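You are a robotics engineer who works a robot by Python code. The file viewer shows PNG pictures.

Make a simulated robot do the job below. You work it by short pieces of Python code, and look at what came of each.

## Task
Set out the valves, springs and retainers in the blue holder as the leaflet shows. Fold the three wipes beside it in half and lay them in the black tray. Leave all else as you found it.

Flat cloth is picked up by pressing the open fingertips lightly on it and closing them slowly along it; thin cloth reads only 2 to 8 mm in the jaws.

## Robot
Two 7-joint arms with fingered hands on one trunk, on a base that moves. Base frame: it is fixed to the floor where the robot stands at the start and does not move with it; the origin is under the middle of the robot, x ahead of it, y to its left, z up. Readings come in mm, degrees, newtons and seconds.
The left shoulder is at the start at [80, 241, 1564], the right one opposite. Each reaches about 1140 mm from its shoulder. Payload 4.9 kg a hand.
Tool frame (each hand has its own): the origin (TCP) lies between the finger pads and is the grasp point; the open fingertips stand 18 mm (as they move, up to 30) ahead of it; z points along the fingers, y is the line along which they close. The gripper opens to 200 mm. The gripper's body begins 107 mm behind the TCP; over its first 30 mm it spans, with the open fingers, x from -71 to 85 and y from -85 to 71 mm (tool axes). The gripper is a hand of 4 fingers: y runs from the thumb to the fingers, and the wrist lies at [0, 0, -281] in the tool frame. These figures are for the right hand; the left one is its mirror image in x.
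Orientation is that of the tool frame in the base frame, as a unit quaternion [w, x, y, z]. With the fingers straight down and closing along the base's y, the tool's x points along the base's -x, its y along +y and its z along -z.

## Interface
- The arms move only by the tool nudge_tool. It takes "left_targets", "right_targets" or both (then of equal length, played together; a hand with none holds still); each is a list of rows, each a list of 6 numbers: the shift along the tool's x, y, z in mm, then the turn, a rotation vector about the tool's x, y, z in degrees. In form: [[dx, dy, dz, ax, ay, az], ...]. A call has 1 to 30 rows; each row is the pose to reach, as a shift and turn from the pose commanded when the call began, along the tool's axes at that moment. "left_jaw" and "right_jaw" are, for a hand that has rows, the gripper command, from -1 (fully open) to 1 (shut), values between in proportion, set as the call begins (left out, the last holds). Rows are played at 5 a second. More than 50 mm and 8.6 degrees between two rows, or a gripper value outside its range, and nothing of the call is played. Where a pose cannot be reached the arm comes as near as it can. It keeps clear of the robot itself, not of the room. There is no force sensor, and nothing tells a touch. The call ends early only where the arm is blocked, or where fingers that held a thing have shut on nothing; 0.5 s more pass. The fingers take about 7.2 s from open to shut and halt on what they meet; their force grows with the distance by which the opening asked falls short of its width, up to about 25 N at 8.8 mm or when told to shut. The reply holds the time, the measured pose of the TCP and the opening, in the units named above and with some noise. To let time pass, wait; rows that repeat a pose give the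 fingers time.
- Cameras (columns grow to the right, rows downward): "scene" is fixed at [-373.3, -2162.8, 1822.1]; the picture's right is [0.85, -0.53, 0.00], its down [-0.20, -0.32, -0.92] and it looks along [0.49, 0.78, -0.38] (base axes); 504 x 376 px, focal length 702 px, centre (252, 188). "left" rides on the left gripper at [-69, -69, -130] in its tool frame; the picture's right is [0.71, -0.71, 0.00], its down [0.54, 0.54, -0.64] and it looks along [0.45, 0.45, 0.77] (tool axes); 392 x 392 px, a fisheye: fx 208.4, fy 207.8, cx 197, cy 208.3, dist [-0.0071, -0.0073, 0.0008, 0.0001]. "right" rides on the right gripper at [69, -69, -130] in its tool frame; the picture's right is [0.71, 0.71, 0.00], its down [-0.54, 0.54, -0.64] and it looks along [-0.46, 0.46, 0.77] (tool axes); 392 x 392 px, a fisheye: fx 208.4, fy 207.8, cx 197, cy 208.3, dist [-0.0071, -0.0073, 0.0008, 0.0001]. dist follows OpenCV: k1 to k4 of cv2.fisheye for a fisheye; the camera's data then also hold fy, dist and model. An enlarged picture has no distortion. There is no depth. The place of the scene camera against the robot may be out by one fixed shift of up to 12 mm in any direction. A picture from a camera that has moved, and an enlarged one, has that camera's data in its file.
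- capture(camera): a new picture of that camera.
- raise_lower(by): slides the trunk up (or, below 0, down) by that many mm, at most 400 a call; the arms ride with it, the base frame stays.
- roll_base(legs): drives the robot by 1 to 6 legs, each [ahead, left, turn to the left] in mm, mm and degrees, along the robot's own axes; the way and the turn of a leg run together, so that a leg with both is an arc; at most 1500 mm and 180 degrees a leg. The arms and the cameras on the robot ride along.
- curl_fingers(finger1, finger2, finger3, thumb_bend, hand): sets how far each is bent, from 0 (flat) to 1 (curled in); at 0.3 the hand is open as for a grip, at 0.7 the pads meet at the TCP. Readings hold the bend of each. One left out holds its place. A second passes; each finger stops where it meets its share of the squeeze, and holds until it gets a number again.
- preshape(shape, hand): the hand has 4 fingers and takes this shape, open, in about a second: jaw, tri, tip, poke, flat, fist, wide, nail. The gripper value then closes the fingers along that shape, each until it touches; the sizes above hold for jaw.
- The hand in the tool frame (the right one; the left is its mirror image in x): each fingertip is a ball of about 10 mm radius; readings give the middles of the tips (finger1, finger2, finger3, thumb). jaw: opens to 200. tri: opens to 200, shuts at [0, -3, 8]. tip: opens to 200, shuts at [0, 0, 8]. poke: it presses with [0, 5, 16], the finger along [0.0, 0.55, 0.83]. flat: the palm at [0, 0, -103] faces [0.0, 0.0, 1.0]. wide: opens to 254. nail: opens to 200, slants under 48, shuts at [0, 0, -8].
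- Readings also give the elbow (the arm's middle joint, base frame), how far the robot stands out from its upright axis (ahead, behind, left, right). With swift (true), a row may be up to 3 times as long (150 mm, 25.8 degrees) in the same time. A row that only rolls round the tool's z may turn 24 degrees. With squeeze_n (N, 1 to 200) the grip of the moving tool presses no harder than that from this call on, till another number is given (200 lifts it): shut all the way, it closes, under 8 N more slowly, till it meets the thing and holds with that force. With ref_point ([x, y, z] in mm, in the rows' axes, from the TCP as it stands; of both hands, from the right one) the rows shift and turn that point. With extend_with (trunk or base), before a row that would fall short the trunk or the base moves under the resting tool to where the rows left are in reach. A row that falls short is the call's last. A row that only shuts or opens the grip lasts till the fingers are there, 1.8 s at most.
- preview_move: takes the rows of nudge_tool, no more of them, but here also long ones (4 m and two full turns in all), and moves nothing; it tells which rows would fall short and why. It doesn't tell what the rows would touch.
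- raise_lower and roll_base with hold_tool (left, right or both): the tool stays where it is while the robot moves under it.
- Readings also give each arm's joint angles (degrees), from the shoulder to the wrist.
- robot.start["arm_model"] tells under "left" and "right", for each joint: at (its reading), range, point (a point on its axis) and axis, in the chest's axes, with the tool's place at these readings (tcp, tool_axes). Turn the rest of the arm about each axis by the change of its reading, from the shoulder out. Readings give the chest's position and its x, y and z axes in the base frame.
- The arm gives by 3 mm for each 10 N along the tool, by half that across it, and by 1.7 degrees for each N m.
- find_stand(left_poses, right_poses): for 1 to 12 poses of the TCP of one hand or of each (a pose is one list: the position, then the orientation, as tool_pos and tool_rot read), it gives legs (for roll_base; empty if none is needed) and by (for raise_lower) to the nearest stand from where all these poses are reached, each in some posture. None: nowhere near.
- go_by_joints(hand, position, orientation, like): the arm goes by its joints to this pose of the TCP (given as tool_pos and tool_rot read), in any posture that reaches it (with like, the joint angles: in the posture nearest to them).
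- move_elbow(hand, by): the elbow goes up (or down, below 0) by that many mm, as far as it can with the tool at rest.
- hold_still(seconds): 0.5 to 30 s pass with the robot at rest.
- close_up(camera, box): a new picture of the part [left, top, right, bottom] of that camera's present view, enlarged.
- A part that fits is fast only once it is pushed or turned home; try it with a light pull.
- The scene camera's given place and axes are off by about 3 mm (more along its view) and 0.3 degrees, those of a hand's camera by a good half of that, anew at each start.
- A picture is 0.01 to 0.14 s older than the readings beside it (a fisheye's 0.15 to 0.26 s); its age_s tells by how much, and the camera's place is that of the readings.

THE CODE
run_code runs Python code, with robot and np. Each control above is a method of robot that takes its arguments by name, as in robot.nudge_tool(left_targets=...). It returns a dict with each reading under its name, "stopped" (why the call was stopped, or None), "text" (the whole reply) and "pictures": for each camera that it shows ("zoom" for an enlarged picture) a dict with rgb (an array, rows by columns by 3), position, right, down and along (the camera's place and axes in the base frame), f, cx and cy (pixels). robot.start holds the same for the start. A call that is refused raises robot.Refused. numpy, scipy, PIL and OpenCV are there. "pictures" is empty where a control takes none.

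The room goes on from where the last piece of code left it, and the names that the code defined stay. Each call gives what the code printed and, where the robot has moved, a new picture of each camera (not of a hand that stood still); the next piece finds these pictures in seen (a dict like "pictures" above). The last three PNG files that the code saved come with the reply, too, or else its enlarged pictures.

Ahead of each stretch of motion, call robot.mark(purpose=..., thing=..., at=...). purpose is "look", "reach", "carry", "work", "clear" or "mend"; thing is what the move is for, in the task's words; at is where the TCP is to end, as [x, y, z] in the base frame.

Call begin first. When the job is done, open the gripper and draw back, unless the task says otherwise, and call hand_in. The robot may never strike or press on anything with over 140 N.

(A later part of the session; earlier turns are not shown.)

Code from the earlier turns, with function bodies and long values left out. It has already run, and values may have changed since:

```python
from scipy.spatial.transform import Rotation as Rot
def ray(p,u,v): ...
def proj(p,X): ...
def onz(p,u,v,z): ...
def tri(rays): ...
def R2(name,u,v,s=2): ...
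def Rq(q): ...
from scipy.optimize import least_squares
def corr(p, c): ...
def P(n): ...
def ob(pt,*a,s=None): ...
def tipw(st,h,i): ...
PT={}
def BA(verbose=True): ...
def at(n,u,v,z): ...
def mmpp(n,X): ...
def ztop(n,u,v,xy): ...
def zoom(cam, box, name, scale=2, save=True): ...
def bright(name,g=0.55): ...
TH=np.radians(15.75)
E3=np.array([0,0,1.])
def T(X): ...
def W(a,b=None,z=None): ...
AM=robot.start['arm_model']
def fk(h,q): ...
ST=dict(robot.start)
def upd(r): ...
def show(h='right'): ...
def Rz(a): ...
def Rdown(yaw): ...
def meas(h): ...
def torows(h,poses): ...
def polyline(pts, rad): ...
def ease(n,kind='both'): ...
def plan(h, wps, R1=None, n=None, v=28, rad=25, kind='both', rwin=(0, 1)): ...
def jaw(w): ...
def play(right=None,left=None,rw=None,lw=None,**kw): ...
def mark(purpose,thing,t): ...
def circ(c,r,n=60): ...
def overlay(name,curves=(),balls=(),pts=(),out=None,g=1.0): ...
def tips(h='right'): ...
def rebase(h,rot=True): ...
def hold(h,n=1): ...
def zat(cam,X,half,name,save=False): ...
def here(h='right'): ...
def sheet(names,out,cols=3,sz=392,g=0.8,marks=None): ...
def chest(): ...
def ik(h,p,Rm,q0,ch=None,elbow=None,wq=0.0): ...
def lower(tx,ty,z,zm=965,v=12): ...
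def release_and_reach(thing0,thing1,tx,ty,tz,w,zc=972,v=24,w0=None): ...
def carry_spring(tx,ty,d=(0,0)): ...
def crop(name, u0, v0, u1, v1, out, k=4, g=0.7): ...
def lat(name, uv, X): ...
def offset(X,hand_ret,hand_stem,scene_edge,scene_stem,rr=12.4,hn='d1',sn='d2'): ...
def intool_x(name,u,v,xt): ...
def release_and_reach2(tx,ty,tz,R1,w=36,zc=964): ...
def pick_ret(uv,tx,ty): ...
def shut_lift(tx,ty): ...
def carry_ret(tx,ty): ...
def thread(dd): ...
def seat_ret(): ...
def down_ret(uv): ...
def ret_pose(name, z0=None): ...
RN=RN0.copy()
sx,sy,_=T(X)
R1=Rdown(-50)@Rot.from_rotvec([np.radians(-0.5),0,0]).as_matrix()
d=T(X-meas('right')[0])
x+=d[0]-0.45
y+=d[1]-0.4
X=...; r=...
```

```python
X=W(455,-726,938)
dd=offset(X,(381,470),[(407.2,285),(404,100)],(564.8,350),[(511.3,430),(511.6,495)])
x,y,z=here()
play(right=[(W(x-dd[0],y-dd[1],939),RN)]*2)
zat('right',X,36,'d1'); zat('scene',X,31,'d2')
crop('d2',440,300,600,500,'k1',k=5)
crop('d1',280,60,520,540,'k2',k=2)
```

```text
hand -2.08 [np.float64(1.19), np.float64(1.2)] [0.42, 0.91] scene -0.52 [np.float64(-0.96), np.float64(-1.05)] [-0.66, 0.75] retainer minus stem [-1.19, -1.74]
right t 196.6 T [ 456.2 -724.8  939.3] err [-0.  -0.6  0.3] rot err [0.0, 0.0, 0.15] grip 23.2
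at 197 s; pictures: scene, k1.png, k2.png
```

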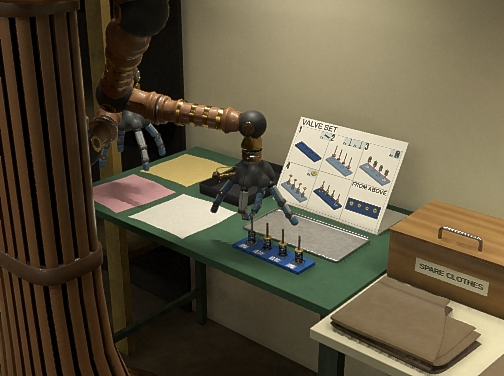

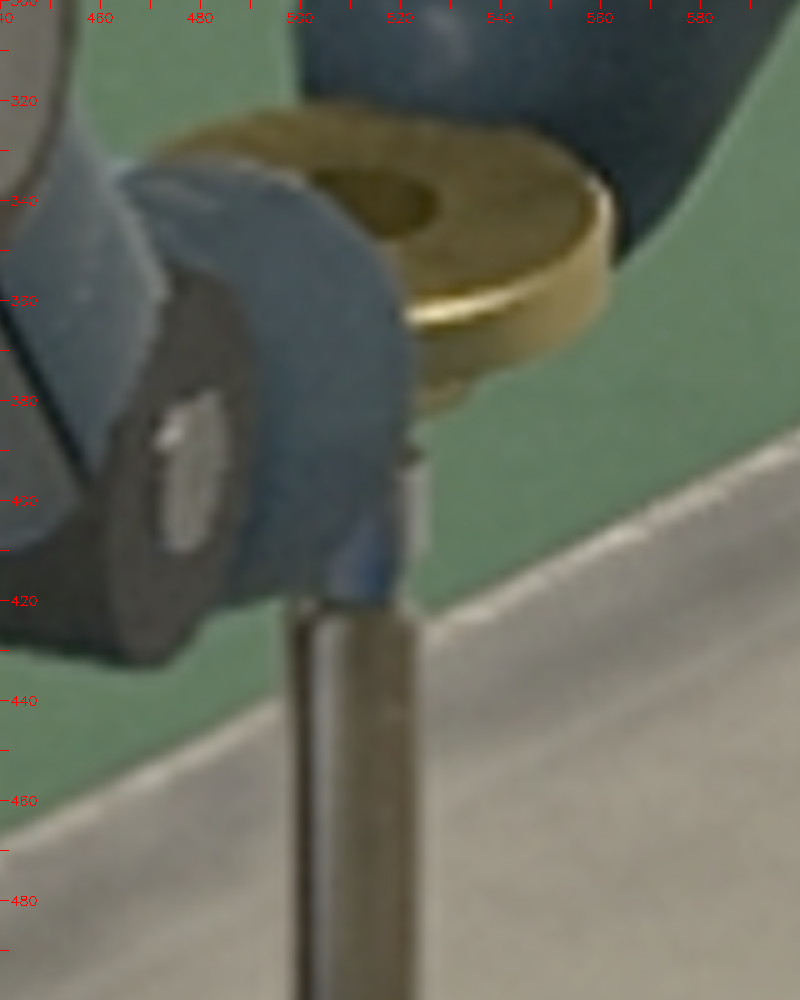

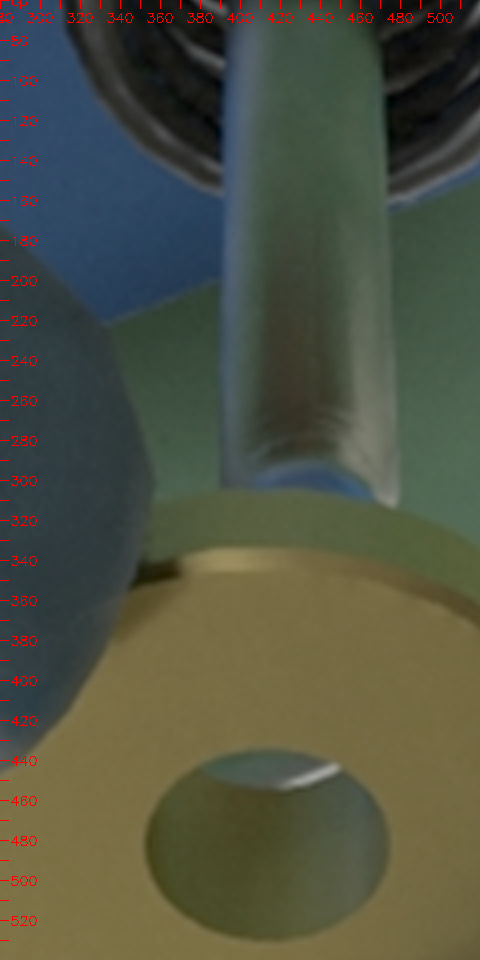

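```python
upd(robot.hold_still(seconds=0.5)); show()
zat('right',X,36,'d1'); zat('scene',X,31,'d2')
crop('d2',440,300,600,500,'k1',k=5)
crop('d1',280,60,520,540,'k2',k=2)
```

```text
t 197.1 right T [ 456.2 -724.8  939.3] W [635.8, -573.8, 939.3] q [0.0, 0.455, 0.891, 0.0] grip 23.2 joints [-71.0, 53.6, 125.8, 123.1, -40.8, -85.9, -85.9]
   tips [[122.6, 0.7, 2.9], [0.1, 19.8, -8.8], [-130.3, -0.2, -1.6], [1.1, -19.9, -9.0]] [0.21, 0.72, 0.14, 0.6] elbowT [ 260.2 -363.3 1281. ] chest [  40.3 -438.5 1565.9]
at 197 s; pictures: scene, k1.png, k2.png
```

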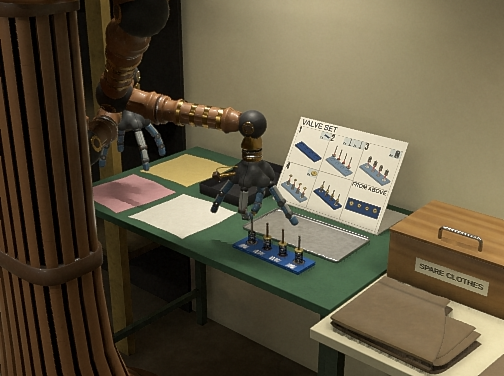

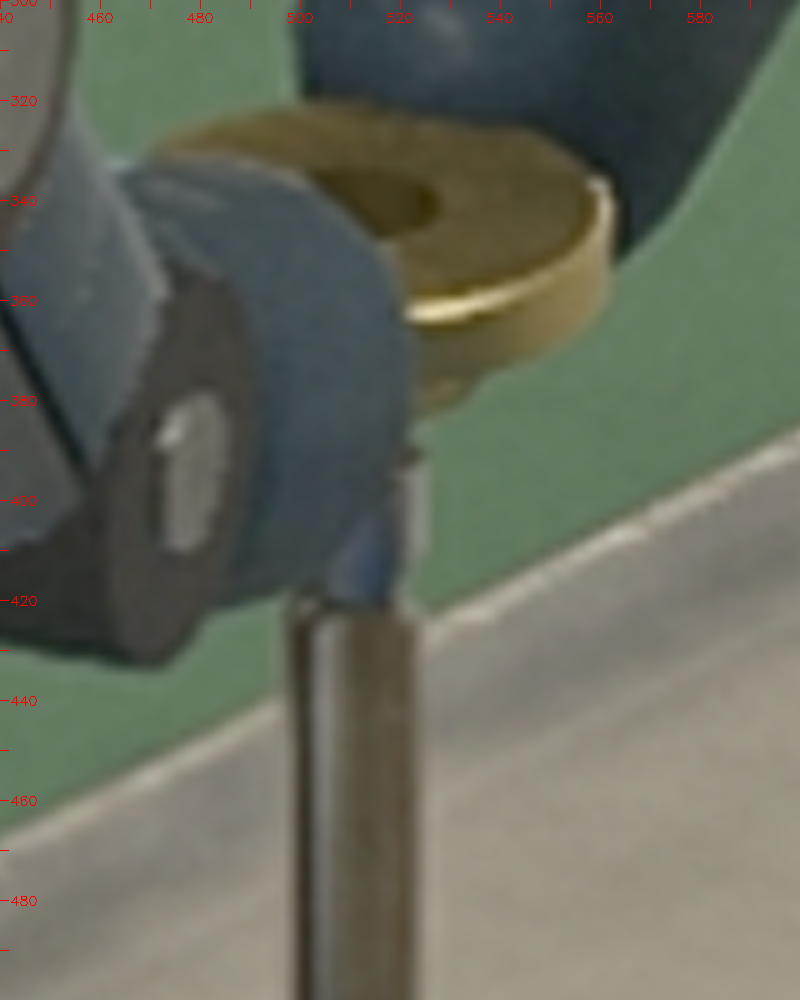

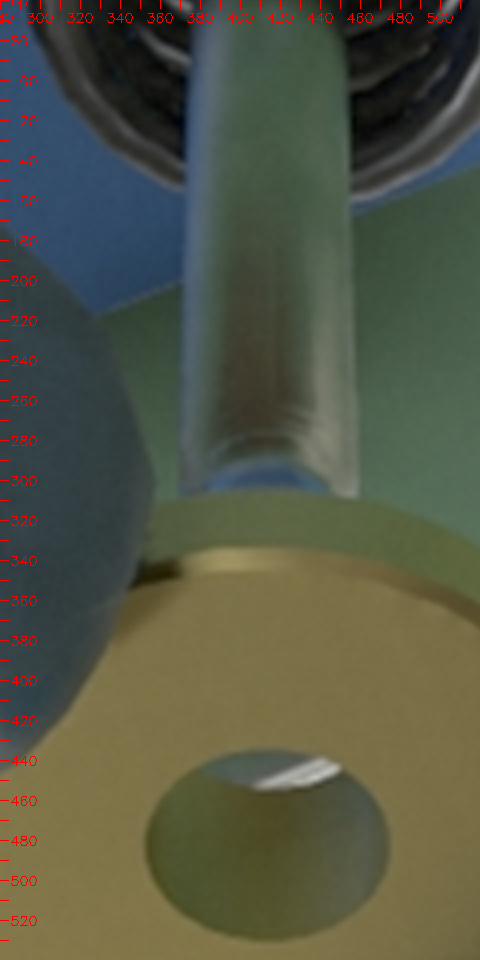

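```python
dd=offset(X,(414,470),[(414.7,295),(414,100)],(562.5,348),[(511.3,430),(511.6,495)])
x,y,z=here(); x-=dd[0]; y-=dd[1]
r=play(right=[(W(x,y,zz),RN) for zz in (938,936,933.5,930.5,926.5,921)])
X=W(x,y,930)
zat('right',X,36,'d1'); zat('scene',X,31,'d2'); overlay('d1',g=0.7); overlay('d2',g=0.7)
show()
```

```text
hand -0.06 [np.float64(1.37), np.float64(1.34)] [0.42, 0.91] scene 0.04 [np.float64(-0.96), np.float64(-1.05)] [-0.66, 0.75] retainer minus stem [-0.09, -0.02]
right t 198.8 T [ 456.2 -725.   921.2] err [-0.  -0.7  0.2] rot err [0.0, 0.0, 0.15] grip 23.2
t 198.8 right T [ 456.2 -725.   921.2] W [635.9, -573.9, 921.2] q [0.0, 0.455, 0.891, 0.0] grip 23.2 joints [-69.6, 54.4, 127.4, 121.1, -40.5, -82.9, -87.0]
   tips [[122.6, 0.7, 2.9], [0.1, 19.8, -8.8], [-130.3, -0.2, -1.6], [1.1, -19.9, -9.0]] [0.21, 0.72, 0.14, 0.6] elbowT [ 268.4 -363.5 1285. ] chest [  40.7 -438.5 1565.5]
at 199 s; pictures: scene, right, d1_o.png, d2_o.png
```

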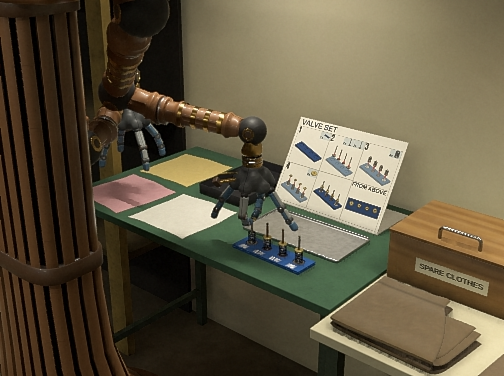

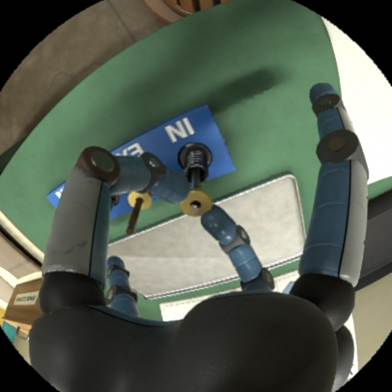

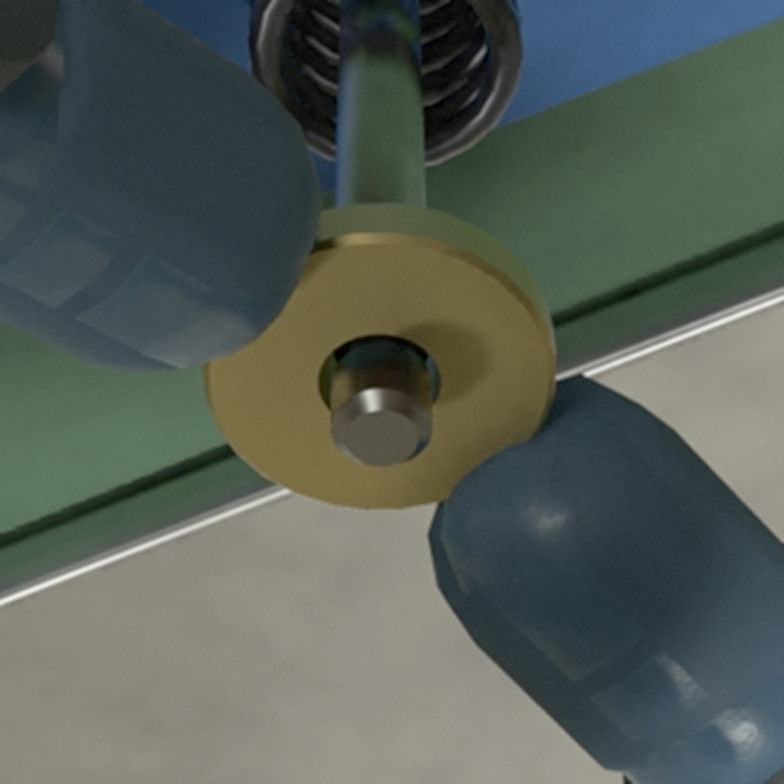

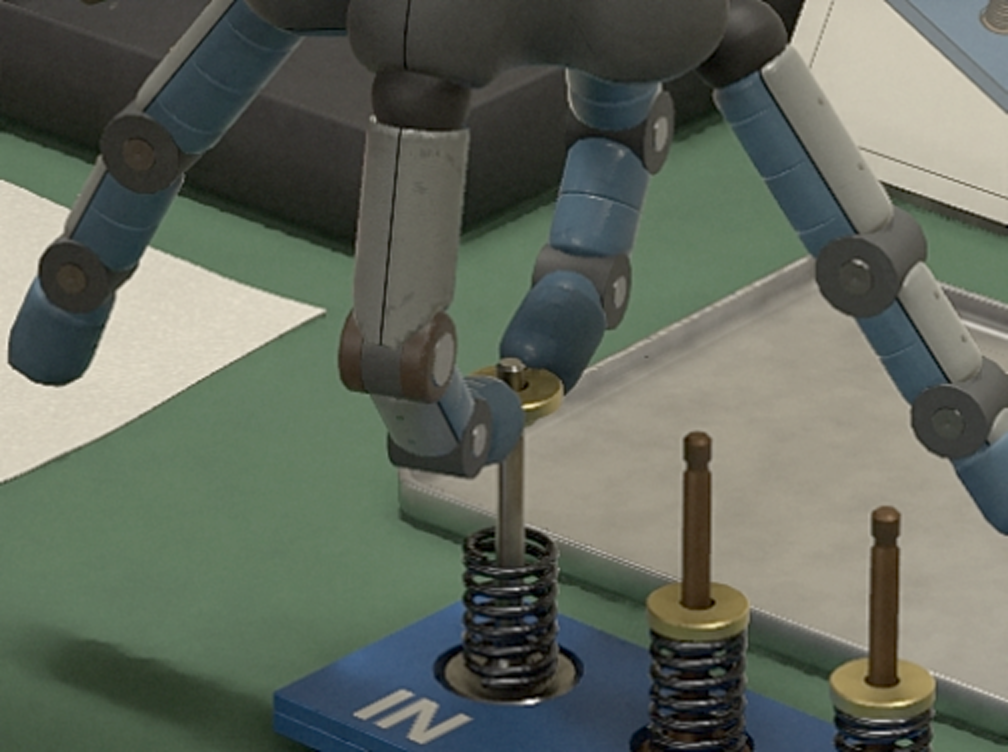

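```python
if seat_ret():
    mark('clear','retainer',here())
    play(right=hold('right',1),rw=40)
show()
zoom('scene',[60,135,300,260],'w3'); overlay('w3',g=0.6)
zat('scene',W(456,-800,890),31,'e4'); overlay('e4',g=0.7)
```

```text
right t 200.3 T [ 456.7 -724.2  882.4] err [ 0.4 -0.   0.4] rot err [0.0, 0.0, 0.15] grip 23.2
right t 201.8 T [ 456.6 -724.5  881.8] err [ 0.3 -0.3 -0.2] rot err [0.0, 0.0, 0.15] grip 40.0
t 201.8 right T [ 456.6 -724.5  881.8] W [636.1, -573.4, 881.8] q [0.0, 0.455, 0.891, 0.0] grip 40.0 joints [-69.6, 52.5, 129.7, 116.1, -38.3, -79.2, -85.6]
   tips [[145.0, 0.0, -11.8], [0.3, 30.9, -8.2], [-141.2, 0.0, -10.0], [0.0, -29.4, -7.9]] [0.0, 0.67, 0.0, 0.57] elbowT [ 263.8 -372.6 1273. ] chest [  40.3 -438.6 1565.5]
at 202 s; pictures: scene, right, w3.png, w3_o.png, e4_o.png
```

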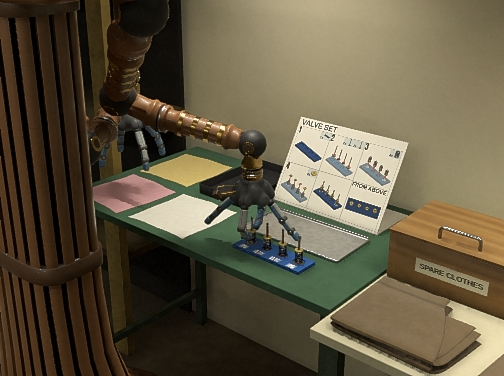

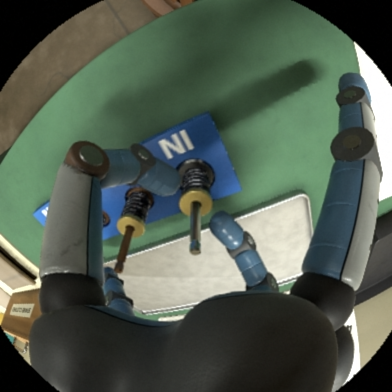

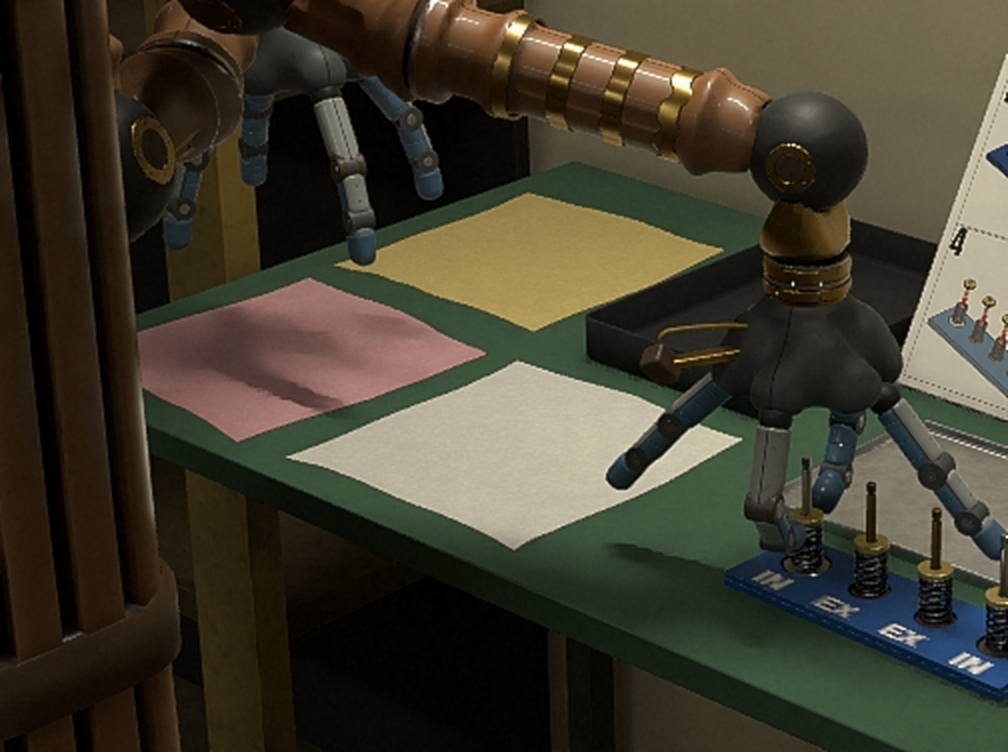

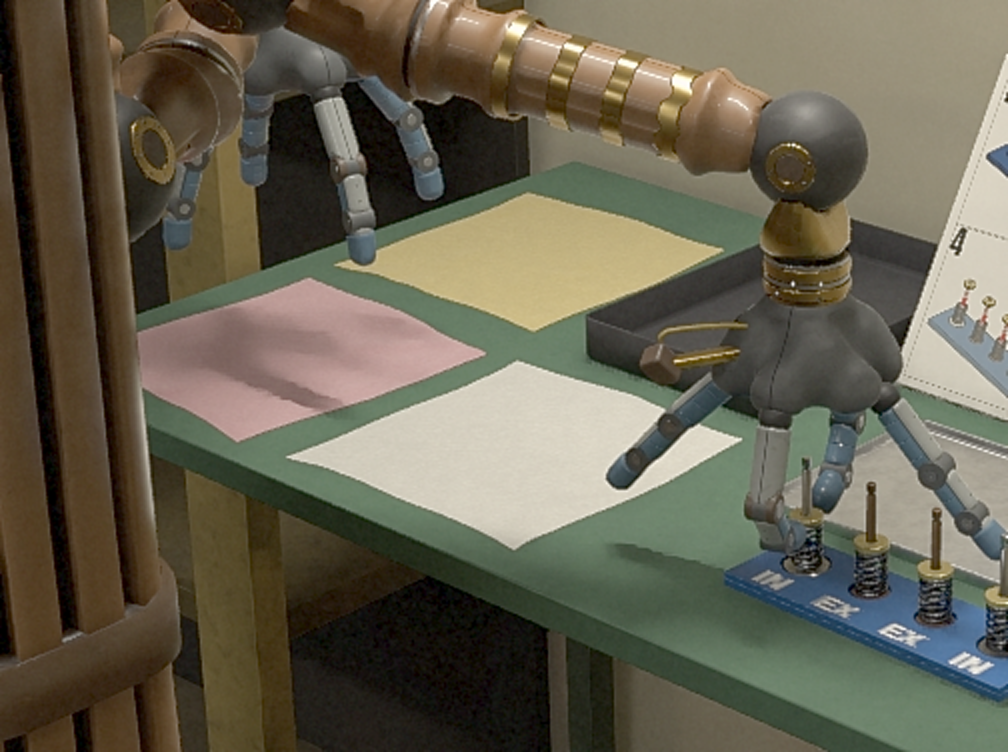

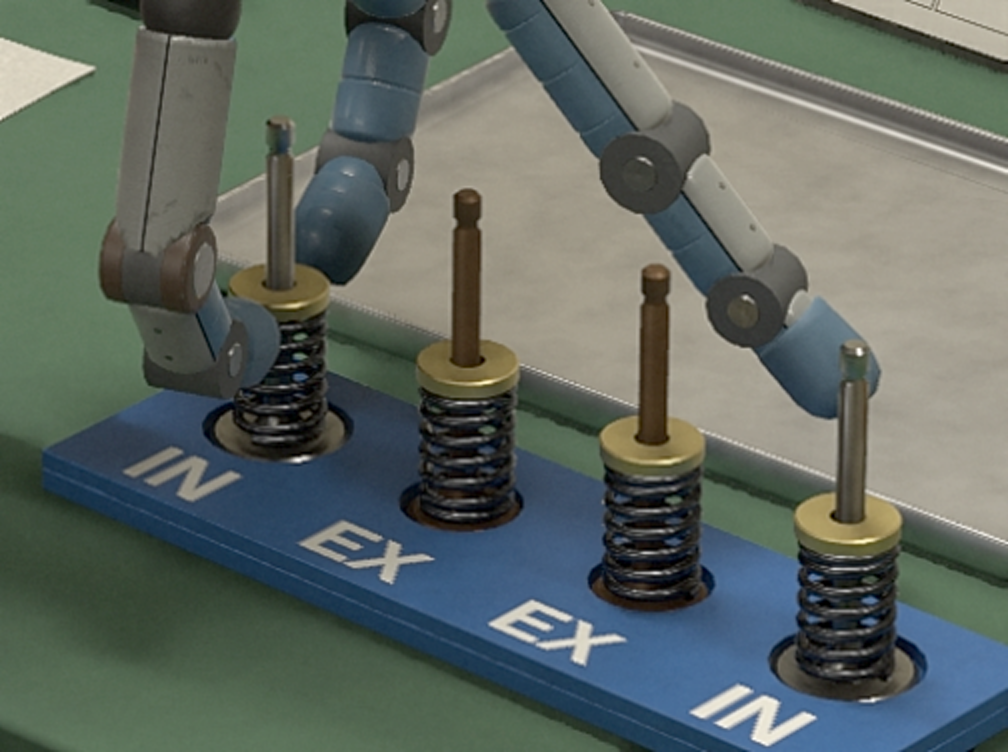

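```python
for n,pts in {'pink':[(309,279),(487,353),(237,441)],'yellow':[(335,265),(529,193),(724,250),(533,331)],'white':[(287,457),(517,361),(743,439),(514,549)]}.items():
    print(n,[T(at('w3',*uv,840.5))[:2] for uv in pts])
print('pNL',T(PT['pNL']))
print('hand cam white',T(at('rz1',268,186,840.5)),T(at('rz1',623,317,840.5)),T(PT['wFL']),T(PT['wFR']))
print('hand cam pink',T(PT['pNL']),T(PT['pNR']),T(PT['pFL']),T(at('lz1',295,267,840.5)),'yellow',T(at('lz1',174,202,840.5)),T(PT['yFL']))
# black tray
for z in (874,877,880):
    print(z,[T(at('w2',*uv,z))[:2] for uv in [(313,325),(638,437),(760,143),(470,380),(540,237),(780,376),(860,171)]],'b2',[T(at('b2',*uv,z))[:2] for uv in [(500,700),(754,692)]])
print('bottom',[T(at('w2',*uv,839.5))[:2] for uv in [(316,405),(640,513),(480,466),(780,446)]],[T(at('b2',*uv,839.5))[:2] for uv in [(487,673),(680,668)]])
print('floor far-left inner',T(at('w2',760,207,842)))
# trunk silhouette
c=np.array(ST['robot x, y, heading'][:2]+[0.])
for uv in [(108,60),(130,300),(150,470),(180,600),(175,740)]:
    o,d=ray(P('w3'),uv[0]/2,uv[1]/2); h=d[:2]/np.linalg.norm(d[:2]); t=((c[:2]-o[:2])@h)/np.linalg.norm(d[:2]); X=o+t*d
    print('trunk z',round(X[2]),'radius',round(np.linalg.norm(X[:2]-c[:2])))
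print('table edge',[T(at('w3',*uv,839.5))[:2] for uv in [(160,428),(500,578),(890,750),(578,161),(760,215)]])
zoom('scene',[160,140,320,240],'w4'); overlay('w4',g=0.5)
```

```text
pink [array([591.6,  -5.1]), array([ 583.2, -250. ]), array([ 330.9, -235.4])]
yellow [array([629.6,   4.5]), array([879.4,  14.3]), array([ 893.6, -231.9]), array([ 642.4, -243.4])]
white [array([ 338.3, -288.2]), array([ 588.4, -281.4]), array([ 600.5, -529.3]), array([ 348.1, -536.3])]
pNL [342.1  10.6 840.3]
hand cam white [ 347.8 -537.4  840.5] [ 339.  -288.9  840.5] [ 589.1 -280.7  840.3] [ 599.5 -529.6  840.3]
hand cam pink [342.1  10.6 840.3] [ 330.6 -235.9  840.3] [593.5  -2.9 840.3] [ 581.8 -250.4  840.5] yellow [ 642.7 -242.9  840.5] [880.3  16.9 840.3]
874 [array([ 640.2, -312.7]), array([ 645. , -515.2]), array([ 965.2, -305.9]), array([ 641.8, -413.8]), array([ 793.8, -313.5]), array([ 740.2, -516.1]), array([ 968.4, -370.4])] b2 [array([ 644.4, -528.7]), array([ 635. , -310.4])]
877 [array([ 635.1, -318. ]), array([ 639.9, -519.9]), array([ 959.1, -311.3]), array([ 636.7, -418.8]), array([ 788.2, -318.9]), array([ 734.9, -520.8]), array([ 962.3, -375.5])] b2 [array([ 642.2, -533.6]), array([ 632.9, -318. ])]
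880 [array([ 630. , -323.4]), array([ 634.9, -524.6]), array([ 953. , -316.6]), array([ 631.7, -423.8]), array([ 782.7, -324.2]), array([ 729.5, -525.5]), array([ 956.2, -380.7])] b2 [array([ 639.9, -538.5]), array([ 630.8, -325.6])]
bottom [array([ 630.2, -323.6]), array([ 641.1, -519.8]), array([ 630.7, -430.2]), array([ 739.5, -517. ])] [array([ 637.8, -512.4]), array([ 631.7, -331.5])]
floor far-left inner [ 959.3 -311.4  842. ]
trunk z 1259 radius 61
trunk z 1097 radius 61
trunk z 975 radius 63
trunk z 876 radius 75
trunk z 768 radius 63
table edge [array([ 306.7, -168.2]), array([ 311.4, -561.2]), array([ 315.7, -923.8]), array([978.5,  48.8]), array([ 986. , -191.7])]
at 202 s; pictures: w4.png, w4_o.png
```

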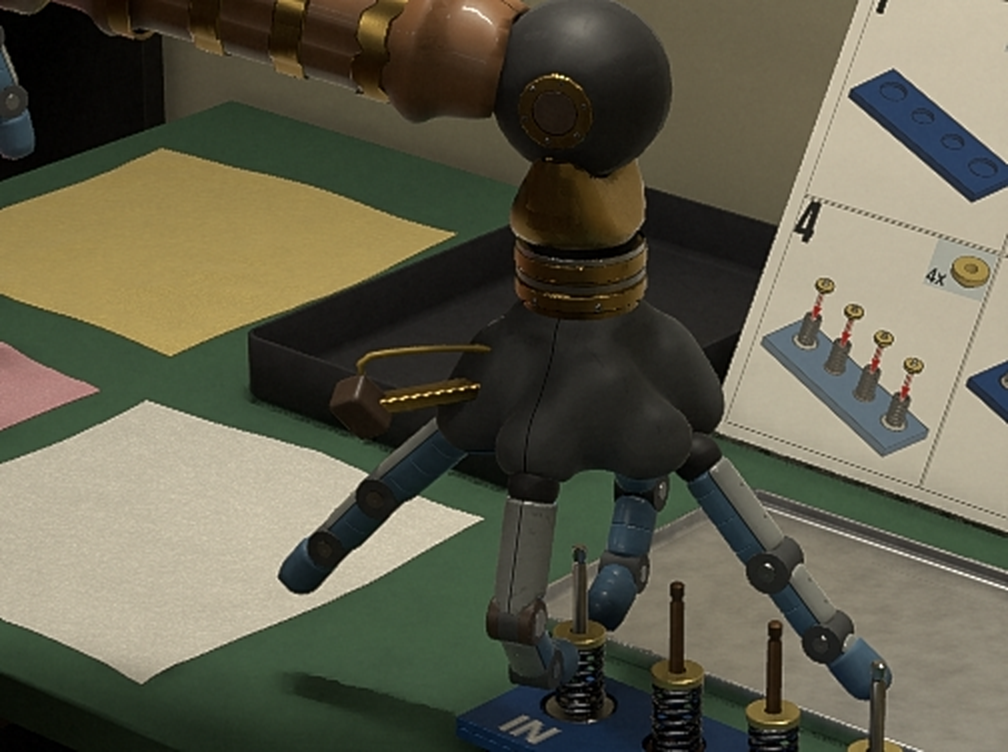

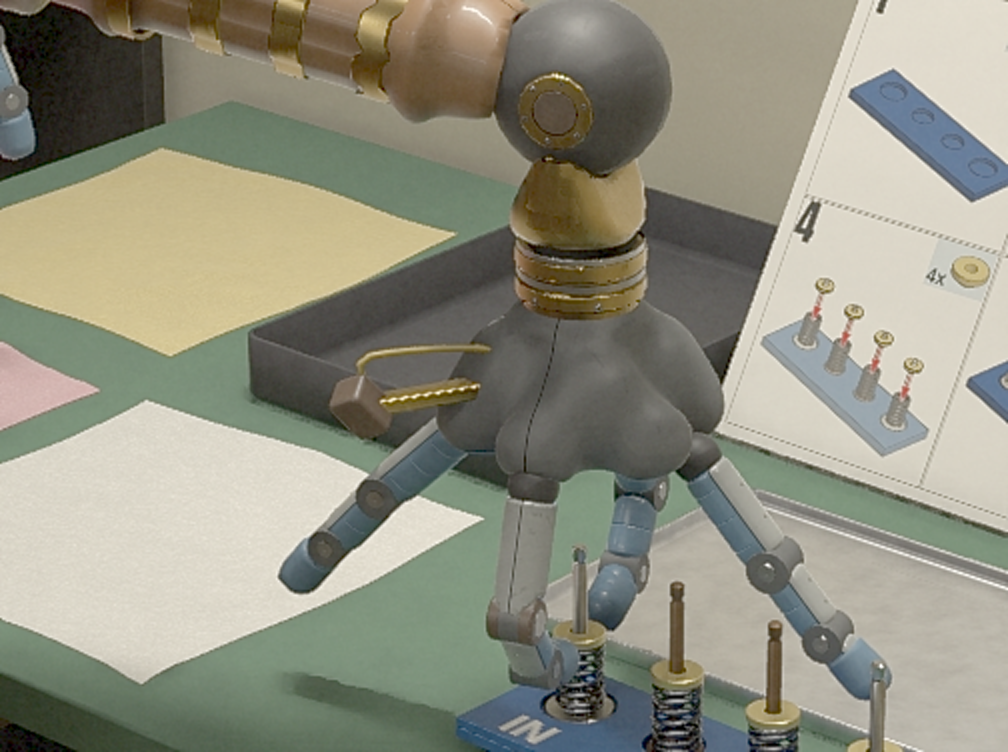

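```python
print('post foot',[T(at('under',*uv,0))[:2] for uv in [(421,655),(470,680),(494,668)]],'wall foot',[T(at('under',*uv,0))[:2] for uv in [(700,517),(780,556),(1000,665)]])
print('shelf end foot',T(at('under',692,521,0)))
F=at('under',470,680,0)
for uv in [(225,100),(222,0),(178,0),(190,200)]: print('post',T(ztop('all',*uv,F)))
print('post in left cam',[T(at('rall',*uv,0))[:2] for uv in [(605,450),(455,385)]])
def chest_at(e1,e2,hd,z): return W(e1,e2,z), Rz(hd+np.degrees(TH))
def fkw(h,q,ch):
    p,Rm,o=fk(h,q); return ch[0]+ch[1]@p, ch[1]@Rm, o@ch[1].T+ch[0]
def ikel(h,p,Rm,ch,sw,q0):
    # sw: elbow swung outward from straight down, degrees
    c,A=ch; rg=np.array(AM[h]['range']); sh=c+A@fk(h,q0)[2][1]; wr=p-Rm[:,2]*281
    u=(wr-sh)/np.linalg.norm(wr-sh); dn=-E3+u*u[2]; dn/=np.linalg.norm(dn); out=np.cross(u,dn)*(1 if h=='left' else -1)
    nrm=-np.sin(np.radians(sw))*dn+np.cos(np.radians(sw))*out
    def f(q):
        pp,RR,o=fkw(h,q,ch)
        return np.r_[pp-p,5*np.degrees(Rot.from_matrix(RR@Rm.T).as_rotvec()),(o[3]-sh)@nrm]
    s=least_squares(f,q0,max_nfev=40); q=s.x
    return q,np.linalg.norm(s.fun),fkw(h,q,ch)[2],min(np.min(q-rg[:,0]),np.min(rg[:,1]-q))
def segd(a,b,c,d):
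    t=np.linspace(0,1,15)[:,None]; return np.min(np.linalg.norm((a+t*(b-a))[:,None]-(c+t*(d-c))[None],axis=2))
def pair(c,ang,z,sp=190):
    # ang: direction from right hand to left hand, table axes; returns poses
    u=np.array([np.cos(np.radians(ang)),np.sin(np.radians(ang))])*sp/2
    return {'left':(W(c[0]+u[0],c[1]+u[1],z),Rdown(ang-180)),'right':(W(c[0]-u[0],c[1]-u[1],z),Rdown(ang))}
KEYS={'white':pair((469,-409),92,861),'whiteUp':pair((469,-380),70,1030),'pink':pair((462,-120),87,861),'pinkUp':pair((462,-120),87,1020),'yellow':pair((761,-114),92,861),'yellowUp':pair((761,-114),92,1020),'trayUp':pair((797,-300),1,1000),'tray':pair((797,-445),1,872)}
Q0={'left':np.array([70.,-35,-60,110,-30,-95,-20]),'right':np.array([-65.,-35,60,110,30,-95,-100])}
def evalstand(e1,e2,hd,z,sws=(35,55),verbose=True):
    ch=chest_at(e1,e2,hd,z)
    for k,ps in KEYS.items():
        line=k.ljust(9)
        for sw in sws:
            o={}
            for h in ('left','right'):
                q0=Q0[h].copy()
                q,e,o[h],m=ikel(h,*ps[h],ch,sw,q0)
                line+=f' {h[0]}{sw}:'+(str(q.round(0).astype(int).tolist()) if e<2 else 'x')+f' m{m:.0f}'
            d=min(segd(o['left'][3],o['left'][5],o['right'][5],ps['right'][0]),segd(o['left'][3],o['left'][5],o['right'][3],o['right'][5]))
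            line+=f' d{d:.0f} Lel{T(o["left"][3]).round(0)}'
        print(line)
print('A'); evalstand(130,-300,-10,1564,sws=(40,))
print('B'); evalstand(150,-300,0,1530,sws=(40,))
```

```text
post foot [array([547.6, 148.4]), array([555.3,  66.8]), array([588.9,  64.2])] wall foot [array([974.6, 119.5]), array([980. , -20.5]), array([ 990.7, -374.1])]
shelf end foot [961.2 120.4   0. ]
post [ 578.6   49.3 1304.4]
post [ 584.8   44.5 1477.1]
post [ 524.9   88.4 1479.1]
post [ 517.2   93.6 1126.1]
post in left cam [array([ 534.7, 2212.3]), array([644.9, 188.7])]
A
white     l40:[110, -85, -23, 115, -40, -37, -62] m-19 r40:[-90, -33, 43, 116, 22, -91, -140] m17 d170 Lel[ 343. -504. 1489.]
whiteUp   l40:[243, -35, -296, 133, 34, -112, 62] m-149 r40:[-102, -37, 53, 139, 31, -112, -102] m3 d190 Lel[ 423.   97. 1186.]
pink      l40:[-37, -40, 28, 124, 17, -88, 21] m23 r40:[-159, -29, 73, 101, 28, -91, -97] m-52 d190 Lel[  86.  130. 1197.]
pinkUp    l40:[-43, -41, 40, 144, 26, -109, 26] m3 r40:[-165, -34, 85, 118, 36, -110, -91] m-58 d190 Lel[ 107.  157. 1204.]
yellow    l40:[79, 30, -91, 91, 30, -90, 24] m25 r40:[-195, -41, 124, 53, 34, -81, -135] m-88 d190 Lel[ 368.  119. 1175.]
yellowUp  l40:[76, 35, -83, 108, 37, -108, 31] m7 r40:[-188, -45, 122, 74, 38, -100, -129] m-81 d190 Lel[ 393.  151. 1201.]
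trayUp    l40:[23, 44, -59, 74, 37, -98, -46] m17 r40:[-168, -38, 109, 92, 37, -103, -37] m-61 d124 Lel[ 574.  -33. 1256.]
tray      l40:[-7, 50, -48, 32, 36, -74, -48] m30 r40:[-146, -31, 97, 86, 31, -90, -53] m-39 d129 Lel[ 584. -206. 1296.]
B
white     l40:[101, -90, -26, 116, -47, -36, -58] m-24 r40:[-70, -38, 33, 127, 20, -93, -138] m20 d173 Lel[ 329. -490. 1491.]
whiteUp   l40:[102, -109, -36, 133, -64, -38, -78] m-43 r40:[-85, -40, 45, 149, 30, -115, -98] m-2 d160 Lel[ 342. -472. 1648.]
pink      l40:[125, 39, -147, 127, 20, -93, 27] m-18 r40:[-145, -31, 64, 111, 27, -96, -89] m-38 d190 Lel[ 100.  167. 1160.]
pinkUp    l40:[116, 39, -132, 146, 31, -114, 34] m-9 r40:[-155, -34, 80, 127, 38, -115, -82] m-48 d190 Lel[ 141.  192. 1164.]
yellow    l40:[63, 31, -86, 92, 31, -94, 27] m21 r40:[-173, -36, 113, 73, 33, -89, -127] m-66 d190 Lel[ 373.  135. 1149.]
yellowUp  l40:[59, 37, -77, 107, 39, -111, 33] m4 r40:[-171, -42, 116, 89, 39, -107, -121] m-64 d190 Lel[ 405.  164. 1180.]
trayUp    l40:[9, 47, -56, 70, 38, -100, -46] m15 r40:[-150, -36, 101, 106, 38, -109, -31] m-43 d124 Lel[ 573.  -35. 1244.]
tray      l40:[-21, 55, -45, 25, 37, -74, -50] m23 r40:[-121, -30, 84, 101, 31, -96, -49] m-14 d125 Lel[ 575. -218. 1297.]
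at 202 s; pictures: none, as the robot has not moved
```

```python
x,y,_=here()
mark('clear','retainer',(x,y+15,985))
r=play(right=plan('right',[(x,y,968),(x,y+15,985)],RN,n=6,rad=10),squeeze_n=20)
if not r['stopped']:
    mark('reach','white wipe',(472,-504,861))
    r=upd(robot.curl_fingers(finger1=1.0,finger2=0.585,finger3=1.0,thumb_bend=0.585,hand='right'))
    show()
    zat('scene',meas('right')[0]+[0,0,40],45,'e4'); overlay('e4',balls=[(t,10) for t in tips()],g=0.7)
```

```text
right t 203.5 T [ 456.5 -709.3  985.4] err [ 0.2 -0.1  0.4] rot err [-0.05, -0.1, 0.15] grip 40.0
t 204.8 right T [ 456.5 -709.6  985.1] W [632.0, -559.0, 985.1] q [0.0, 0.455, 0.891, 0.0] grip 103.1 joints [-71.3, 58.0, 122.9, 128.3, -45.3, -88.1, -87.3]
   tips [[113.9, -0.4, 7.3], [0.2, 29.9, 0.8], [-112.4, -0.2, 10.2], [-0.2, -27.8, -5.0]] [0.27, 0.64, 0.26, 0.59] elbowT [ 266.1 -342.1 1310. ] chest [  40.2 -438.4 1565.4]
at 205 s; pictures: scene, right, e4_o.png
```

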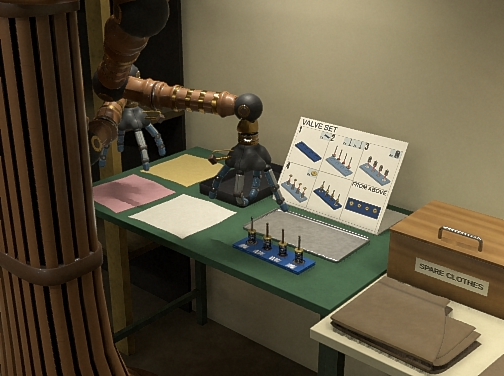

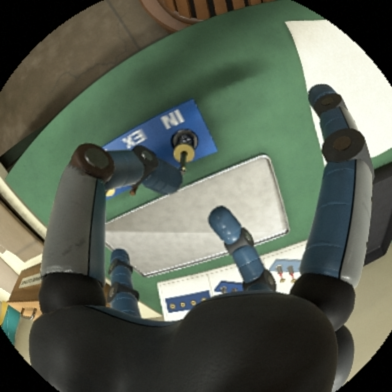

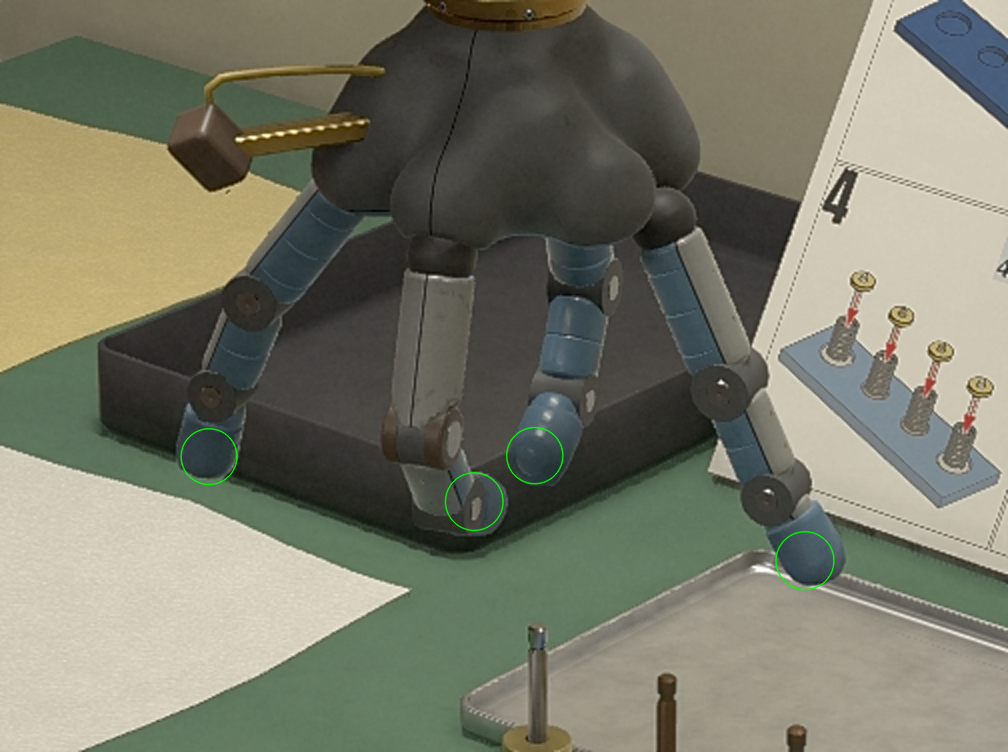

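```python
r=upd(robot.curl_fingers(finger1=1.0,finger2=0.585,finger3=1.0,thumb_bend=0.585,hand='left'))
show('right');show('left')
rebase('left')
def Ry(a): return Rot.from_euler('y',a,degrees=True).as_matrix()
def Rx(a): return Rot.from_euler('x',a,degrees=True).as_matrix()
TILT={'left':15.,'right':30.}
def pair(c,ang,z,sp=190,lean=0,tilt=None,dz=None):
    # c,z: middle between the two pinch points (fingertip middles); lean: turn about the fold line, + = fingers point toward the tool's +y
    tilt=tilt or TILT; u=np.array([np.cos(np.radians(ang)),np.sin(np.radians(ang))])*sp/2; out={}
    for h,s in (('left',1),('right',-1)):
        Rm=Rdown(ang-180)@Rx(-lean)@Ry(tilt[h])
        out[h]=(W(c[0]+s*u[0],c[1]+s*u[1],z+(dz or {}).get(h,0))-8*Rm[:,2],Rm)
    return out
def prev(seq,full=False):
    t=robot.preview_move(left_targets=torows('left',[s['left'] for s in seq]),right_targets=torows('right',[s['right'] for s in seq]))['text']
    return t if full else '\n'.join(l for l in t.split('\n') if 'fingertips at' not in l)
seq=[pair((469,-409),92,960),pair((469,-409),92,853),pair((469,-409),92,940),pair((490,-400),92,1030,lean=10),pair((640,-340),46,1030),pair((797,-290),1,1010),pair((797,-445),1,865)]
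for n in (1,2,4,5,6,7): print(n,prev(seq[:n]))
```

```text
t 206.8 right T [ 456.4 -709.5  985.1] W [631.9, -559.0, 985.1] q [0.0, 0.455, 0.891, 0.0] grip 38.9 joints [-71.3, 58.0, 122.9, 128.3, -45.3, -88.1, -87.3]
   tips [[35.5, -0.3, 10.8], [-0.1, 38.7, 8.7], [-32.5, -0.2, 14.9], [-0.5, -39.0, 7.9]] [0.59, 0.58, 0.58, 0.58] elbowT [ 266.1 -342.1 1310. ] chest [  40.2 -438.4 1565.4]
t 206.8 left T [ 466.7 -164.   986.7] W [493.7, -31.2, 986.7] q [0.001, 0.0, 1.0, -0.001] grip 33.2 joints [-98.5, 25.6, 120.9, 127.0, -23.3, -111.3, 39.9]
   tips [[-26.9, 0.0, 5.4], [-0.5, 42.1, 9.6], [26.8, 0.0, 5.3], [-0.1, -40.0, 7.5]] [0.64, 0.57, 0.64, 0.58] elbowT [ 124.9 -375.  1153. ] chest [  40.2 -438.4 1565.4]
1 left hand would fall short: row 1 (row 1: the arm would meet the other arm; short by 15.0 mm and 7.0 degrees; another posture of the arm reaches the last pose; with extend_with the robot looks for a place from which the rows are in reach)
2 left hand would fall short: row 1, 2 (row 1: the arm would meet the other arm; short by 15.0 mm and 7.0 degrees; another posture of the arm reaches the last pose; with extend_with the robot looks for a place from which the rows are in reach)
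4 left hand would fall short: row 1, 2 (row 1: the arm would meet the other arm; short by 15.0 mm and 7.0 degrees; another posture of the arm reaches the last pose; with extend_with the robot looks for a place from which the rows are in reach)
5 right hand would fall short: row 5 (row 5: the arm would meet the other arm; short by 57.0 mm and 23.0 degrees; another posture of the arm reaches the last pose; with extend_with the robot looks for a place from which the rows are in reach)
6 left hand would fall short: row 6 (row 6: the arm would meet the other arm; short by 178.0 mm and 43.0 degrees; another posture of the arm reaches the last pose; with extend_with the robot looks for a place from which the rows are in reach)
right hand would fall short: row 5 (row 5: the arm would meet the other arm; short by 57.0 mm and 23.0 degrees; another posture of the arm reaches the last pose; with extend_with the robot looks for a place from which the rows are in reach)
7 left hand would fall short: row 5 (row 5: the arm would meet the other arm; short by 63.0 mm and 14.0 degrees; another posture of the arm reaches the last pose; with extend_with the robot looks for a place from which the rows are in reach)
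right hand would fall short: row 5 (row 5: the arm would meet the other arm; short by 57.0 mm and 23.0 degrees; another posture of the arm reaches the last pose; with extend_with the robot looks for a place from which the rows are in reach)
at 207 s; pictures: scene, right, left
```

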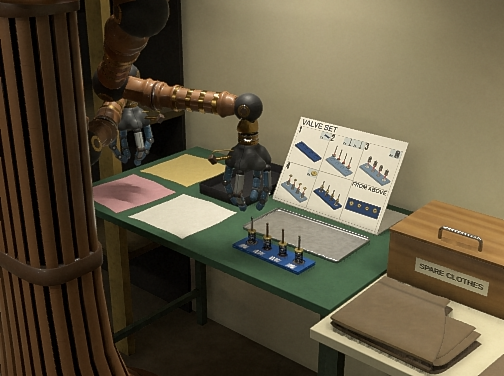

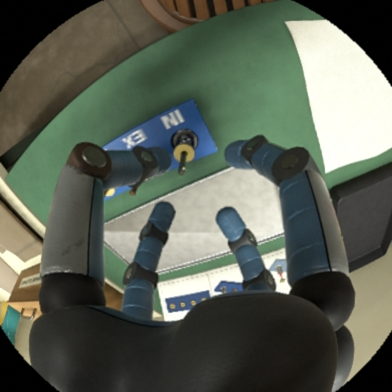

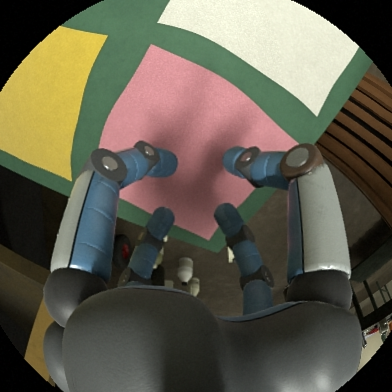

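```python
def elbow_for(h,p,Rm,ch,sw):
    c,A=ch; sh=c+A@np.array(AM[h]['point'][1]); wr=p-Rm[:,2]*281.7
    L=np.linalg.norm(wr-sh); u=(wr-sh)/L; dn=-E3+u*u[2]; dn/=np.linalg.norm(dn); out=np.cross(u,dn)*(1 if h=='left' else -1)
    a=(449.1**2-414.8**2+L*L)/(2*L); rr=np.sqrt(max(449.1**2-a*a,0))
    return sh,sh+a*u+rr*(np.cos(np.radians(sw))*dn+np.sin(np.radians(sw))*out),wr,L
def solve(h,p,Rm,ch,sw,branch='A'):
    sh,el,wr,L=elbow_for(h,p,Rm,ch,sw)
    if L>862: return None
    v=ch[1].T@(el-sh); az=np.degrees(np.arctan2(v[1],v[0]))*(1 if h=='left' else -1); j2=np.degrees(np.arccos(-v[2]/449.1))
    best=None; rg=np.array(AM[h]['range'])
    def f(q):
        pp,RR,o=fkw(h,q,ch); return np.r_[pp-p,5*np.degrees(Rot.from_matrix(RR@Rm.T).as_rotvec()),0.1*(o[3]-el)]
    for j7 in (-90,60):
        q0=np.array([az,j2,-np.sign(sw+.01)*70,100,np.sign(sw)*25,-90,j7]) if branch=='A' else np.array([az-180*np.sign(az),-j2,np.sign(az)*60,100,np.sign(sw)*25,-90,j7])
        s=least_squares(f,q0,max_nfev=60); q=(s.x+180)%360-180
        if np.linalg.norm(s.fun)<8 and q[3]>0 and q[5]<0:
            m=min(np.min(q-rg[:,0]),np.min(rg[:,1]-q))
            if best is None or m>best[1]: best=(q,m,fkw(h,q,ch)[2])
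            break
    return best
def keys():
    return {'white':pair((469,-409),92,853),'whiteUp':pair((490,-400),92,1030,lean=15),'mid':pair((640,-340),46,1030),'pink':pair((462,-120),87,853),'pinkUp':pair((480,-130),87,1020,lean=15),'yellow':pair((761,-114),92,853),'yellowUp':pair((761,-130),92,1000),'trayUp':pair((797,-290),1,1000),'tray':pair((797,-445),1,865)}
def evalstand(e1,e2,hd,z,sws):
    ch=chest_at(e1,e2,hd,z)
    for k,ps in keys().items():
        line=k.ljust(9); o={}
        for h in ('left','right'):
            b=solve(h,*ps[h],ch,sws[h])
            if b is None: line+=f' {h[0]}: none L={elbow_for(h,*ps[h],ch,0)[3]:.0f}'; continue
            o[h]=b[2]; line+=f' {h[0]}:{b[0].round(0).astype(int).tolist()} m{b[1]:.0f} el{T(b[2][3]).round(0).astype(int).tolist()}'
        if len(o)==2:
            line+=' d%.0f'%min(segd(o['left'][3],o['left'][5],o['right'][5],ps['right'][0]),segd(o['left'][3],o['left'][5],o['right'][3],o['right'][5]))
        print(line)
evalstand(40,-439,0,1500,{'left':35,'right':35})
print()
evalstand(40,-439,0,1500,{'left':0,'right':0})
```

```text
white     l:[62, 28, -114, 113, 18, -113, 59] m2 el[242, -43, 1095] r:[98, 28, -126, 114, 48, -80, 32] m9 el[126, -869, 1096] d239
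whiteUp   l:[54, 31, -103, 135, 12, -130, 62] m-15 el[281, -39, 1111] r:[92, 31, -117, 137, 44, -87, 41] m10 el[147, -893, 1109] d239
mid       l:[34, 37, -66, 106, 21, -117, -6] m-2 el[370, -68, 1150] r:[56, 30, -98, 128, 27, -90, 104] m19 el[275, -835, 1112] d233
pink      l:[116, 29, -124, 118, 9, -103, 10] m-9 el[61, -2, 1097] r:[33, 26, -100, 102, 34, -67, 73] m45 el[299, -746, 1096] d239
pinkUp    l:[115, 32, -116, 140, 13, -110, 13] m-8 el[57, 21, 1110] r:[29, 30, -94, 123, 23, -84, 80] m24 el[331, -746, 1112] d239
yellow    l:[42, 36, -58, 71, 15, -96, 13] m19 el[351, -32, 1152] r:[-10, 45, -45, 44, 57, -64, 29] m42 el[446, -591, 1206] d239
yellowUp  l:[43, 41, -56, 86, 20, -113, 14] m2 el[371, -8, 1179] r:[0, 46, -48, 67, 55, -79, 43] m36 el[460, -643, 1213] d239
trayUp    l:[20, 46, -50, 73, 27, -91, -61] m24 el[450, -110, 1209] r:[4, 35, -65, 97, 6, -96, 152] m19 el[392, -660, 1146] d113
tray      l:[-3, 47, -45, 46, 23, -72, -54] m43 el[465, -239, 1219] r:[40, 27, -90, 98, 3, -79, 144] m28 el[299, -773, 1102] d151

white     l:[-30, -6, 1, 113, -14, -114, 26] m1 el[113, -191, 1050] r:[-3, -12, -1, 114, 30, -100, 8] m15 el[66, -679, 1055] d239
whiteUp   l:[-34, -3, 2, 135, -26, -126, 20] m-11 el[136, -205, 1051] r:[-5, -10, -1, 137, 30, -108, 15] m7 el[83, -679, 1053] d239
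mid       l:[-13, 21, 0, 106, -15, -118, -38] m-3 el[308, -241, 1096] r:[124, 0, -149, 128, 11, -100, 73] m-17 el[157, -657, 1054] d183
pink      l:[14, -12, 1, 118, -15, -102, -22] m13 el[70, -206, 1053] r:[122, -1, -165, 102, 20, -80, 47] m-18 el[151, -643, 1054] d223
pinkUp    l:[16, -10, 1, 140, -10, -111, -23] m4 el[83, -204, 1052] r:[-51, 3, 4, 123, 8, -93, 49] m22 el[159, -631, 1056] d217
yellow    l:[9, 26, 0, 71, -15, -96, -9] m19 el[351, -157, 1118] r:[-26, 40, 0, 44, 29, -73, 18] m42 el[405, -533, 1187] d238
yellowUp  l:[8, 30, 0, 86, -16, -114, -12] m1 el[375, -160, 1133] r:[-25, 39, 0, 67, 27, -93, 28] m22 el[400, -543, 1178] d231
trayUp    l:[-8, 38, 0, 73, -2, -96, -82] m19 el[420, -235, 1171] r:[-41, 21, 1, 97, -19, -93, 125] m22 el[266, -547, 1097] d38
tray      l:[-20, 42, 0, 46, -5, -74, -68] m41 el[430, -306, 1198] r:[151, -5, -178, 98, -13, -76, 116] m-44 el[192, -637, 1060] d110
at 207 s; pictures: none, as the robot has not moved
```

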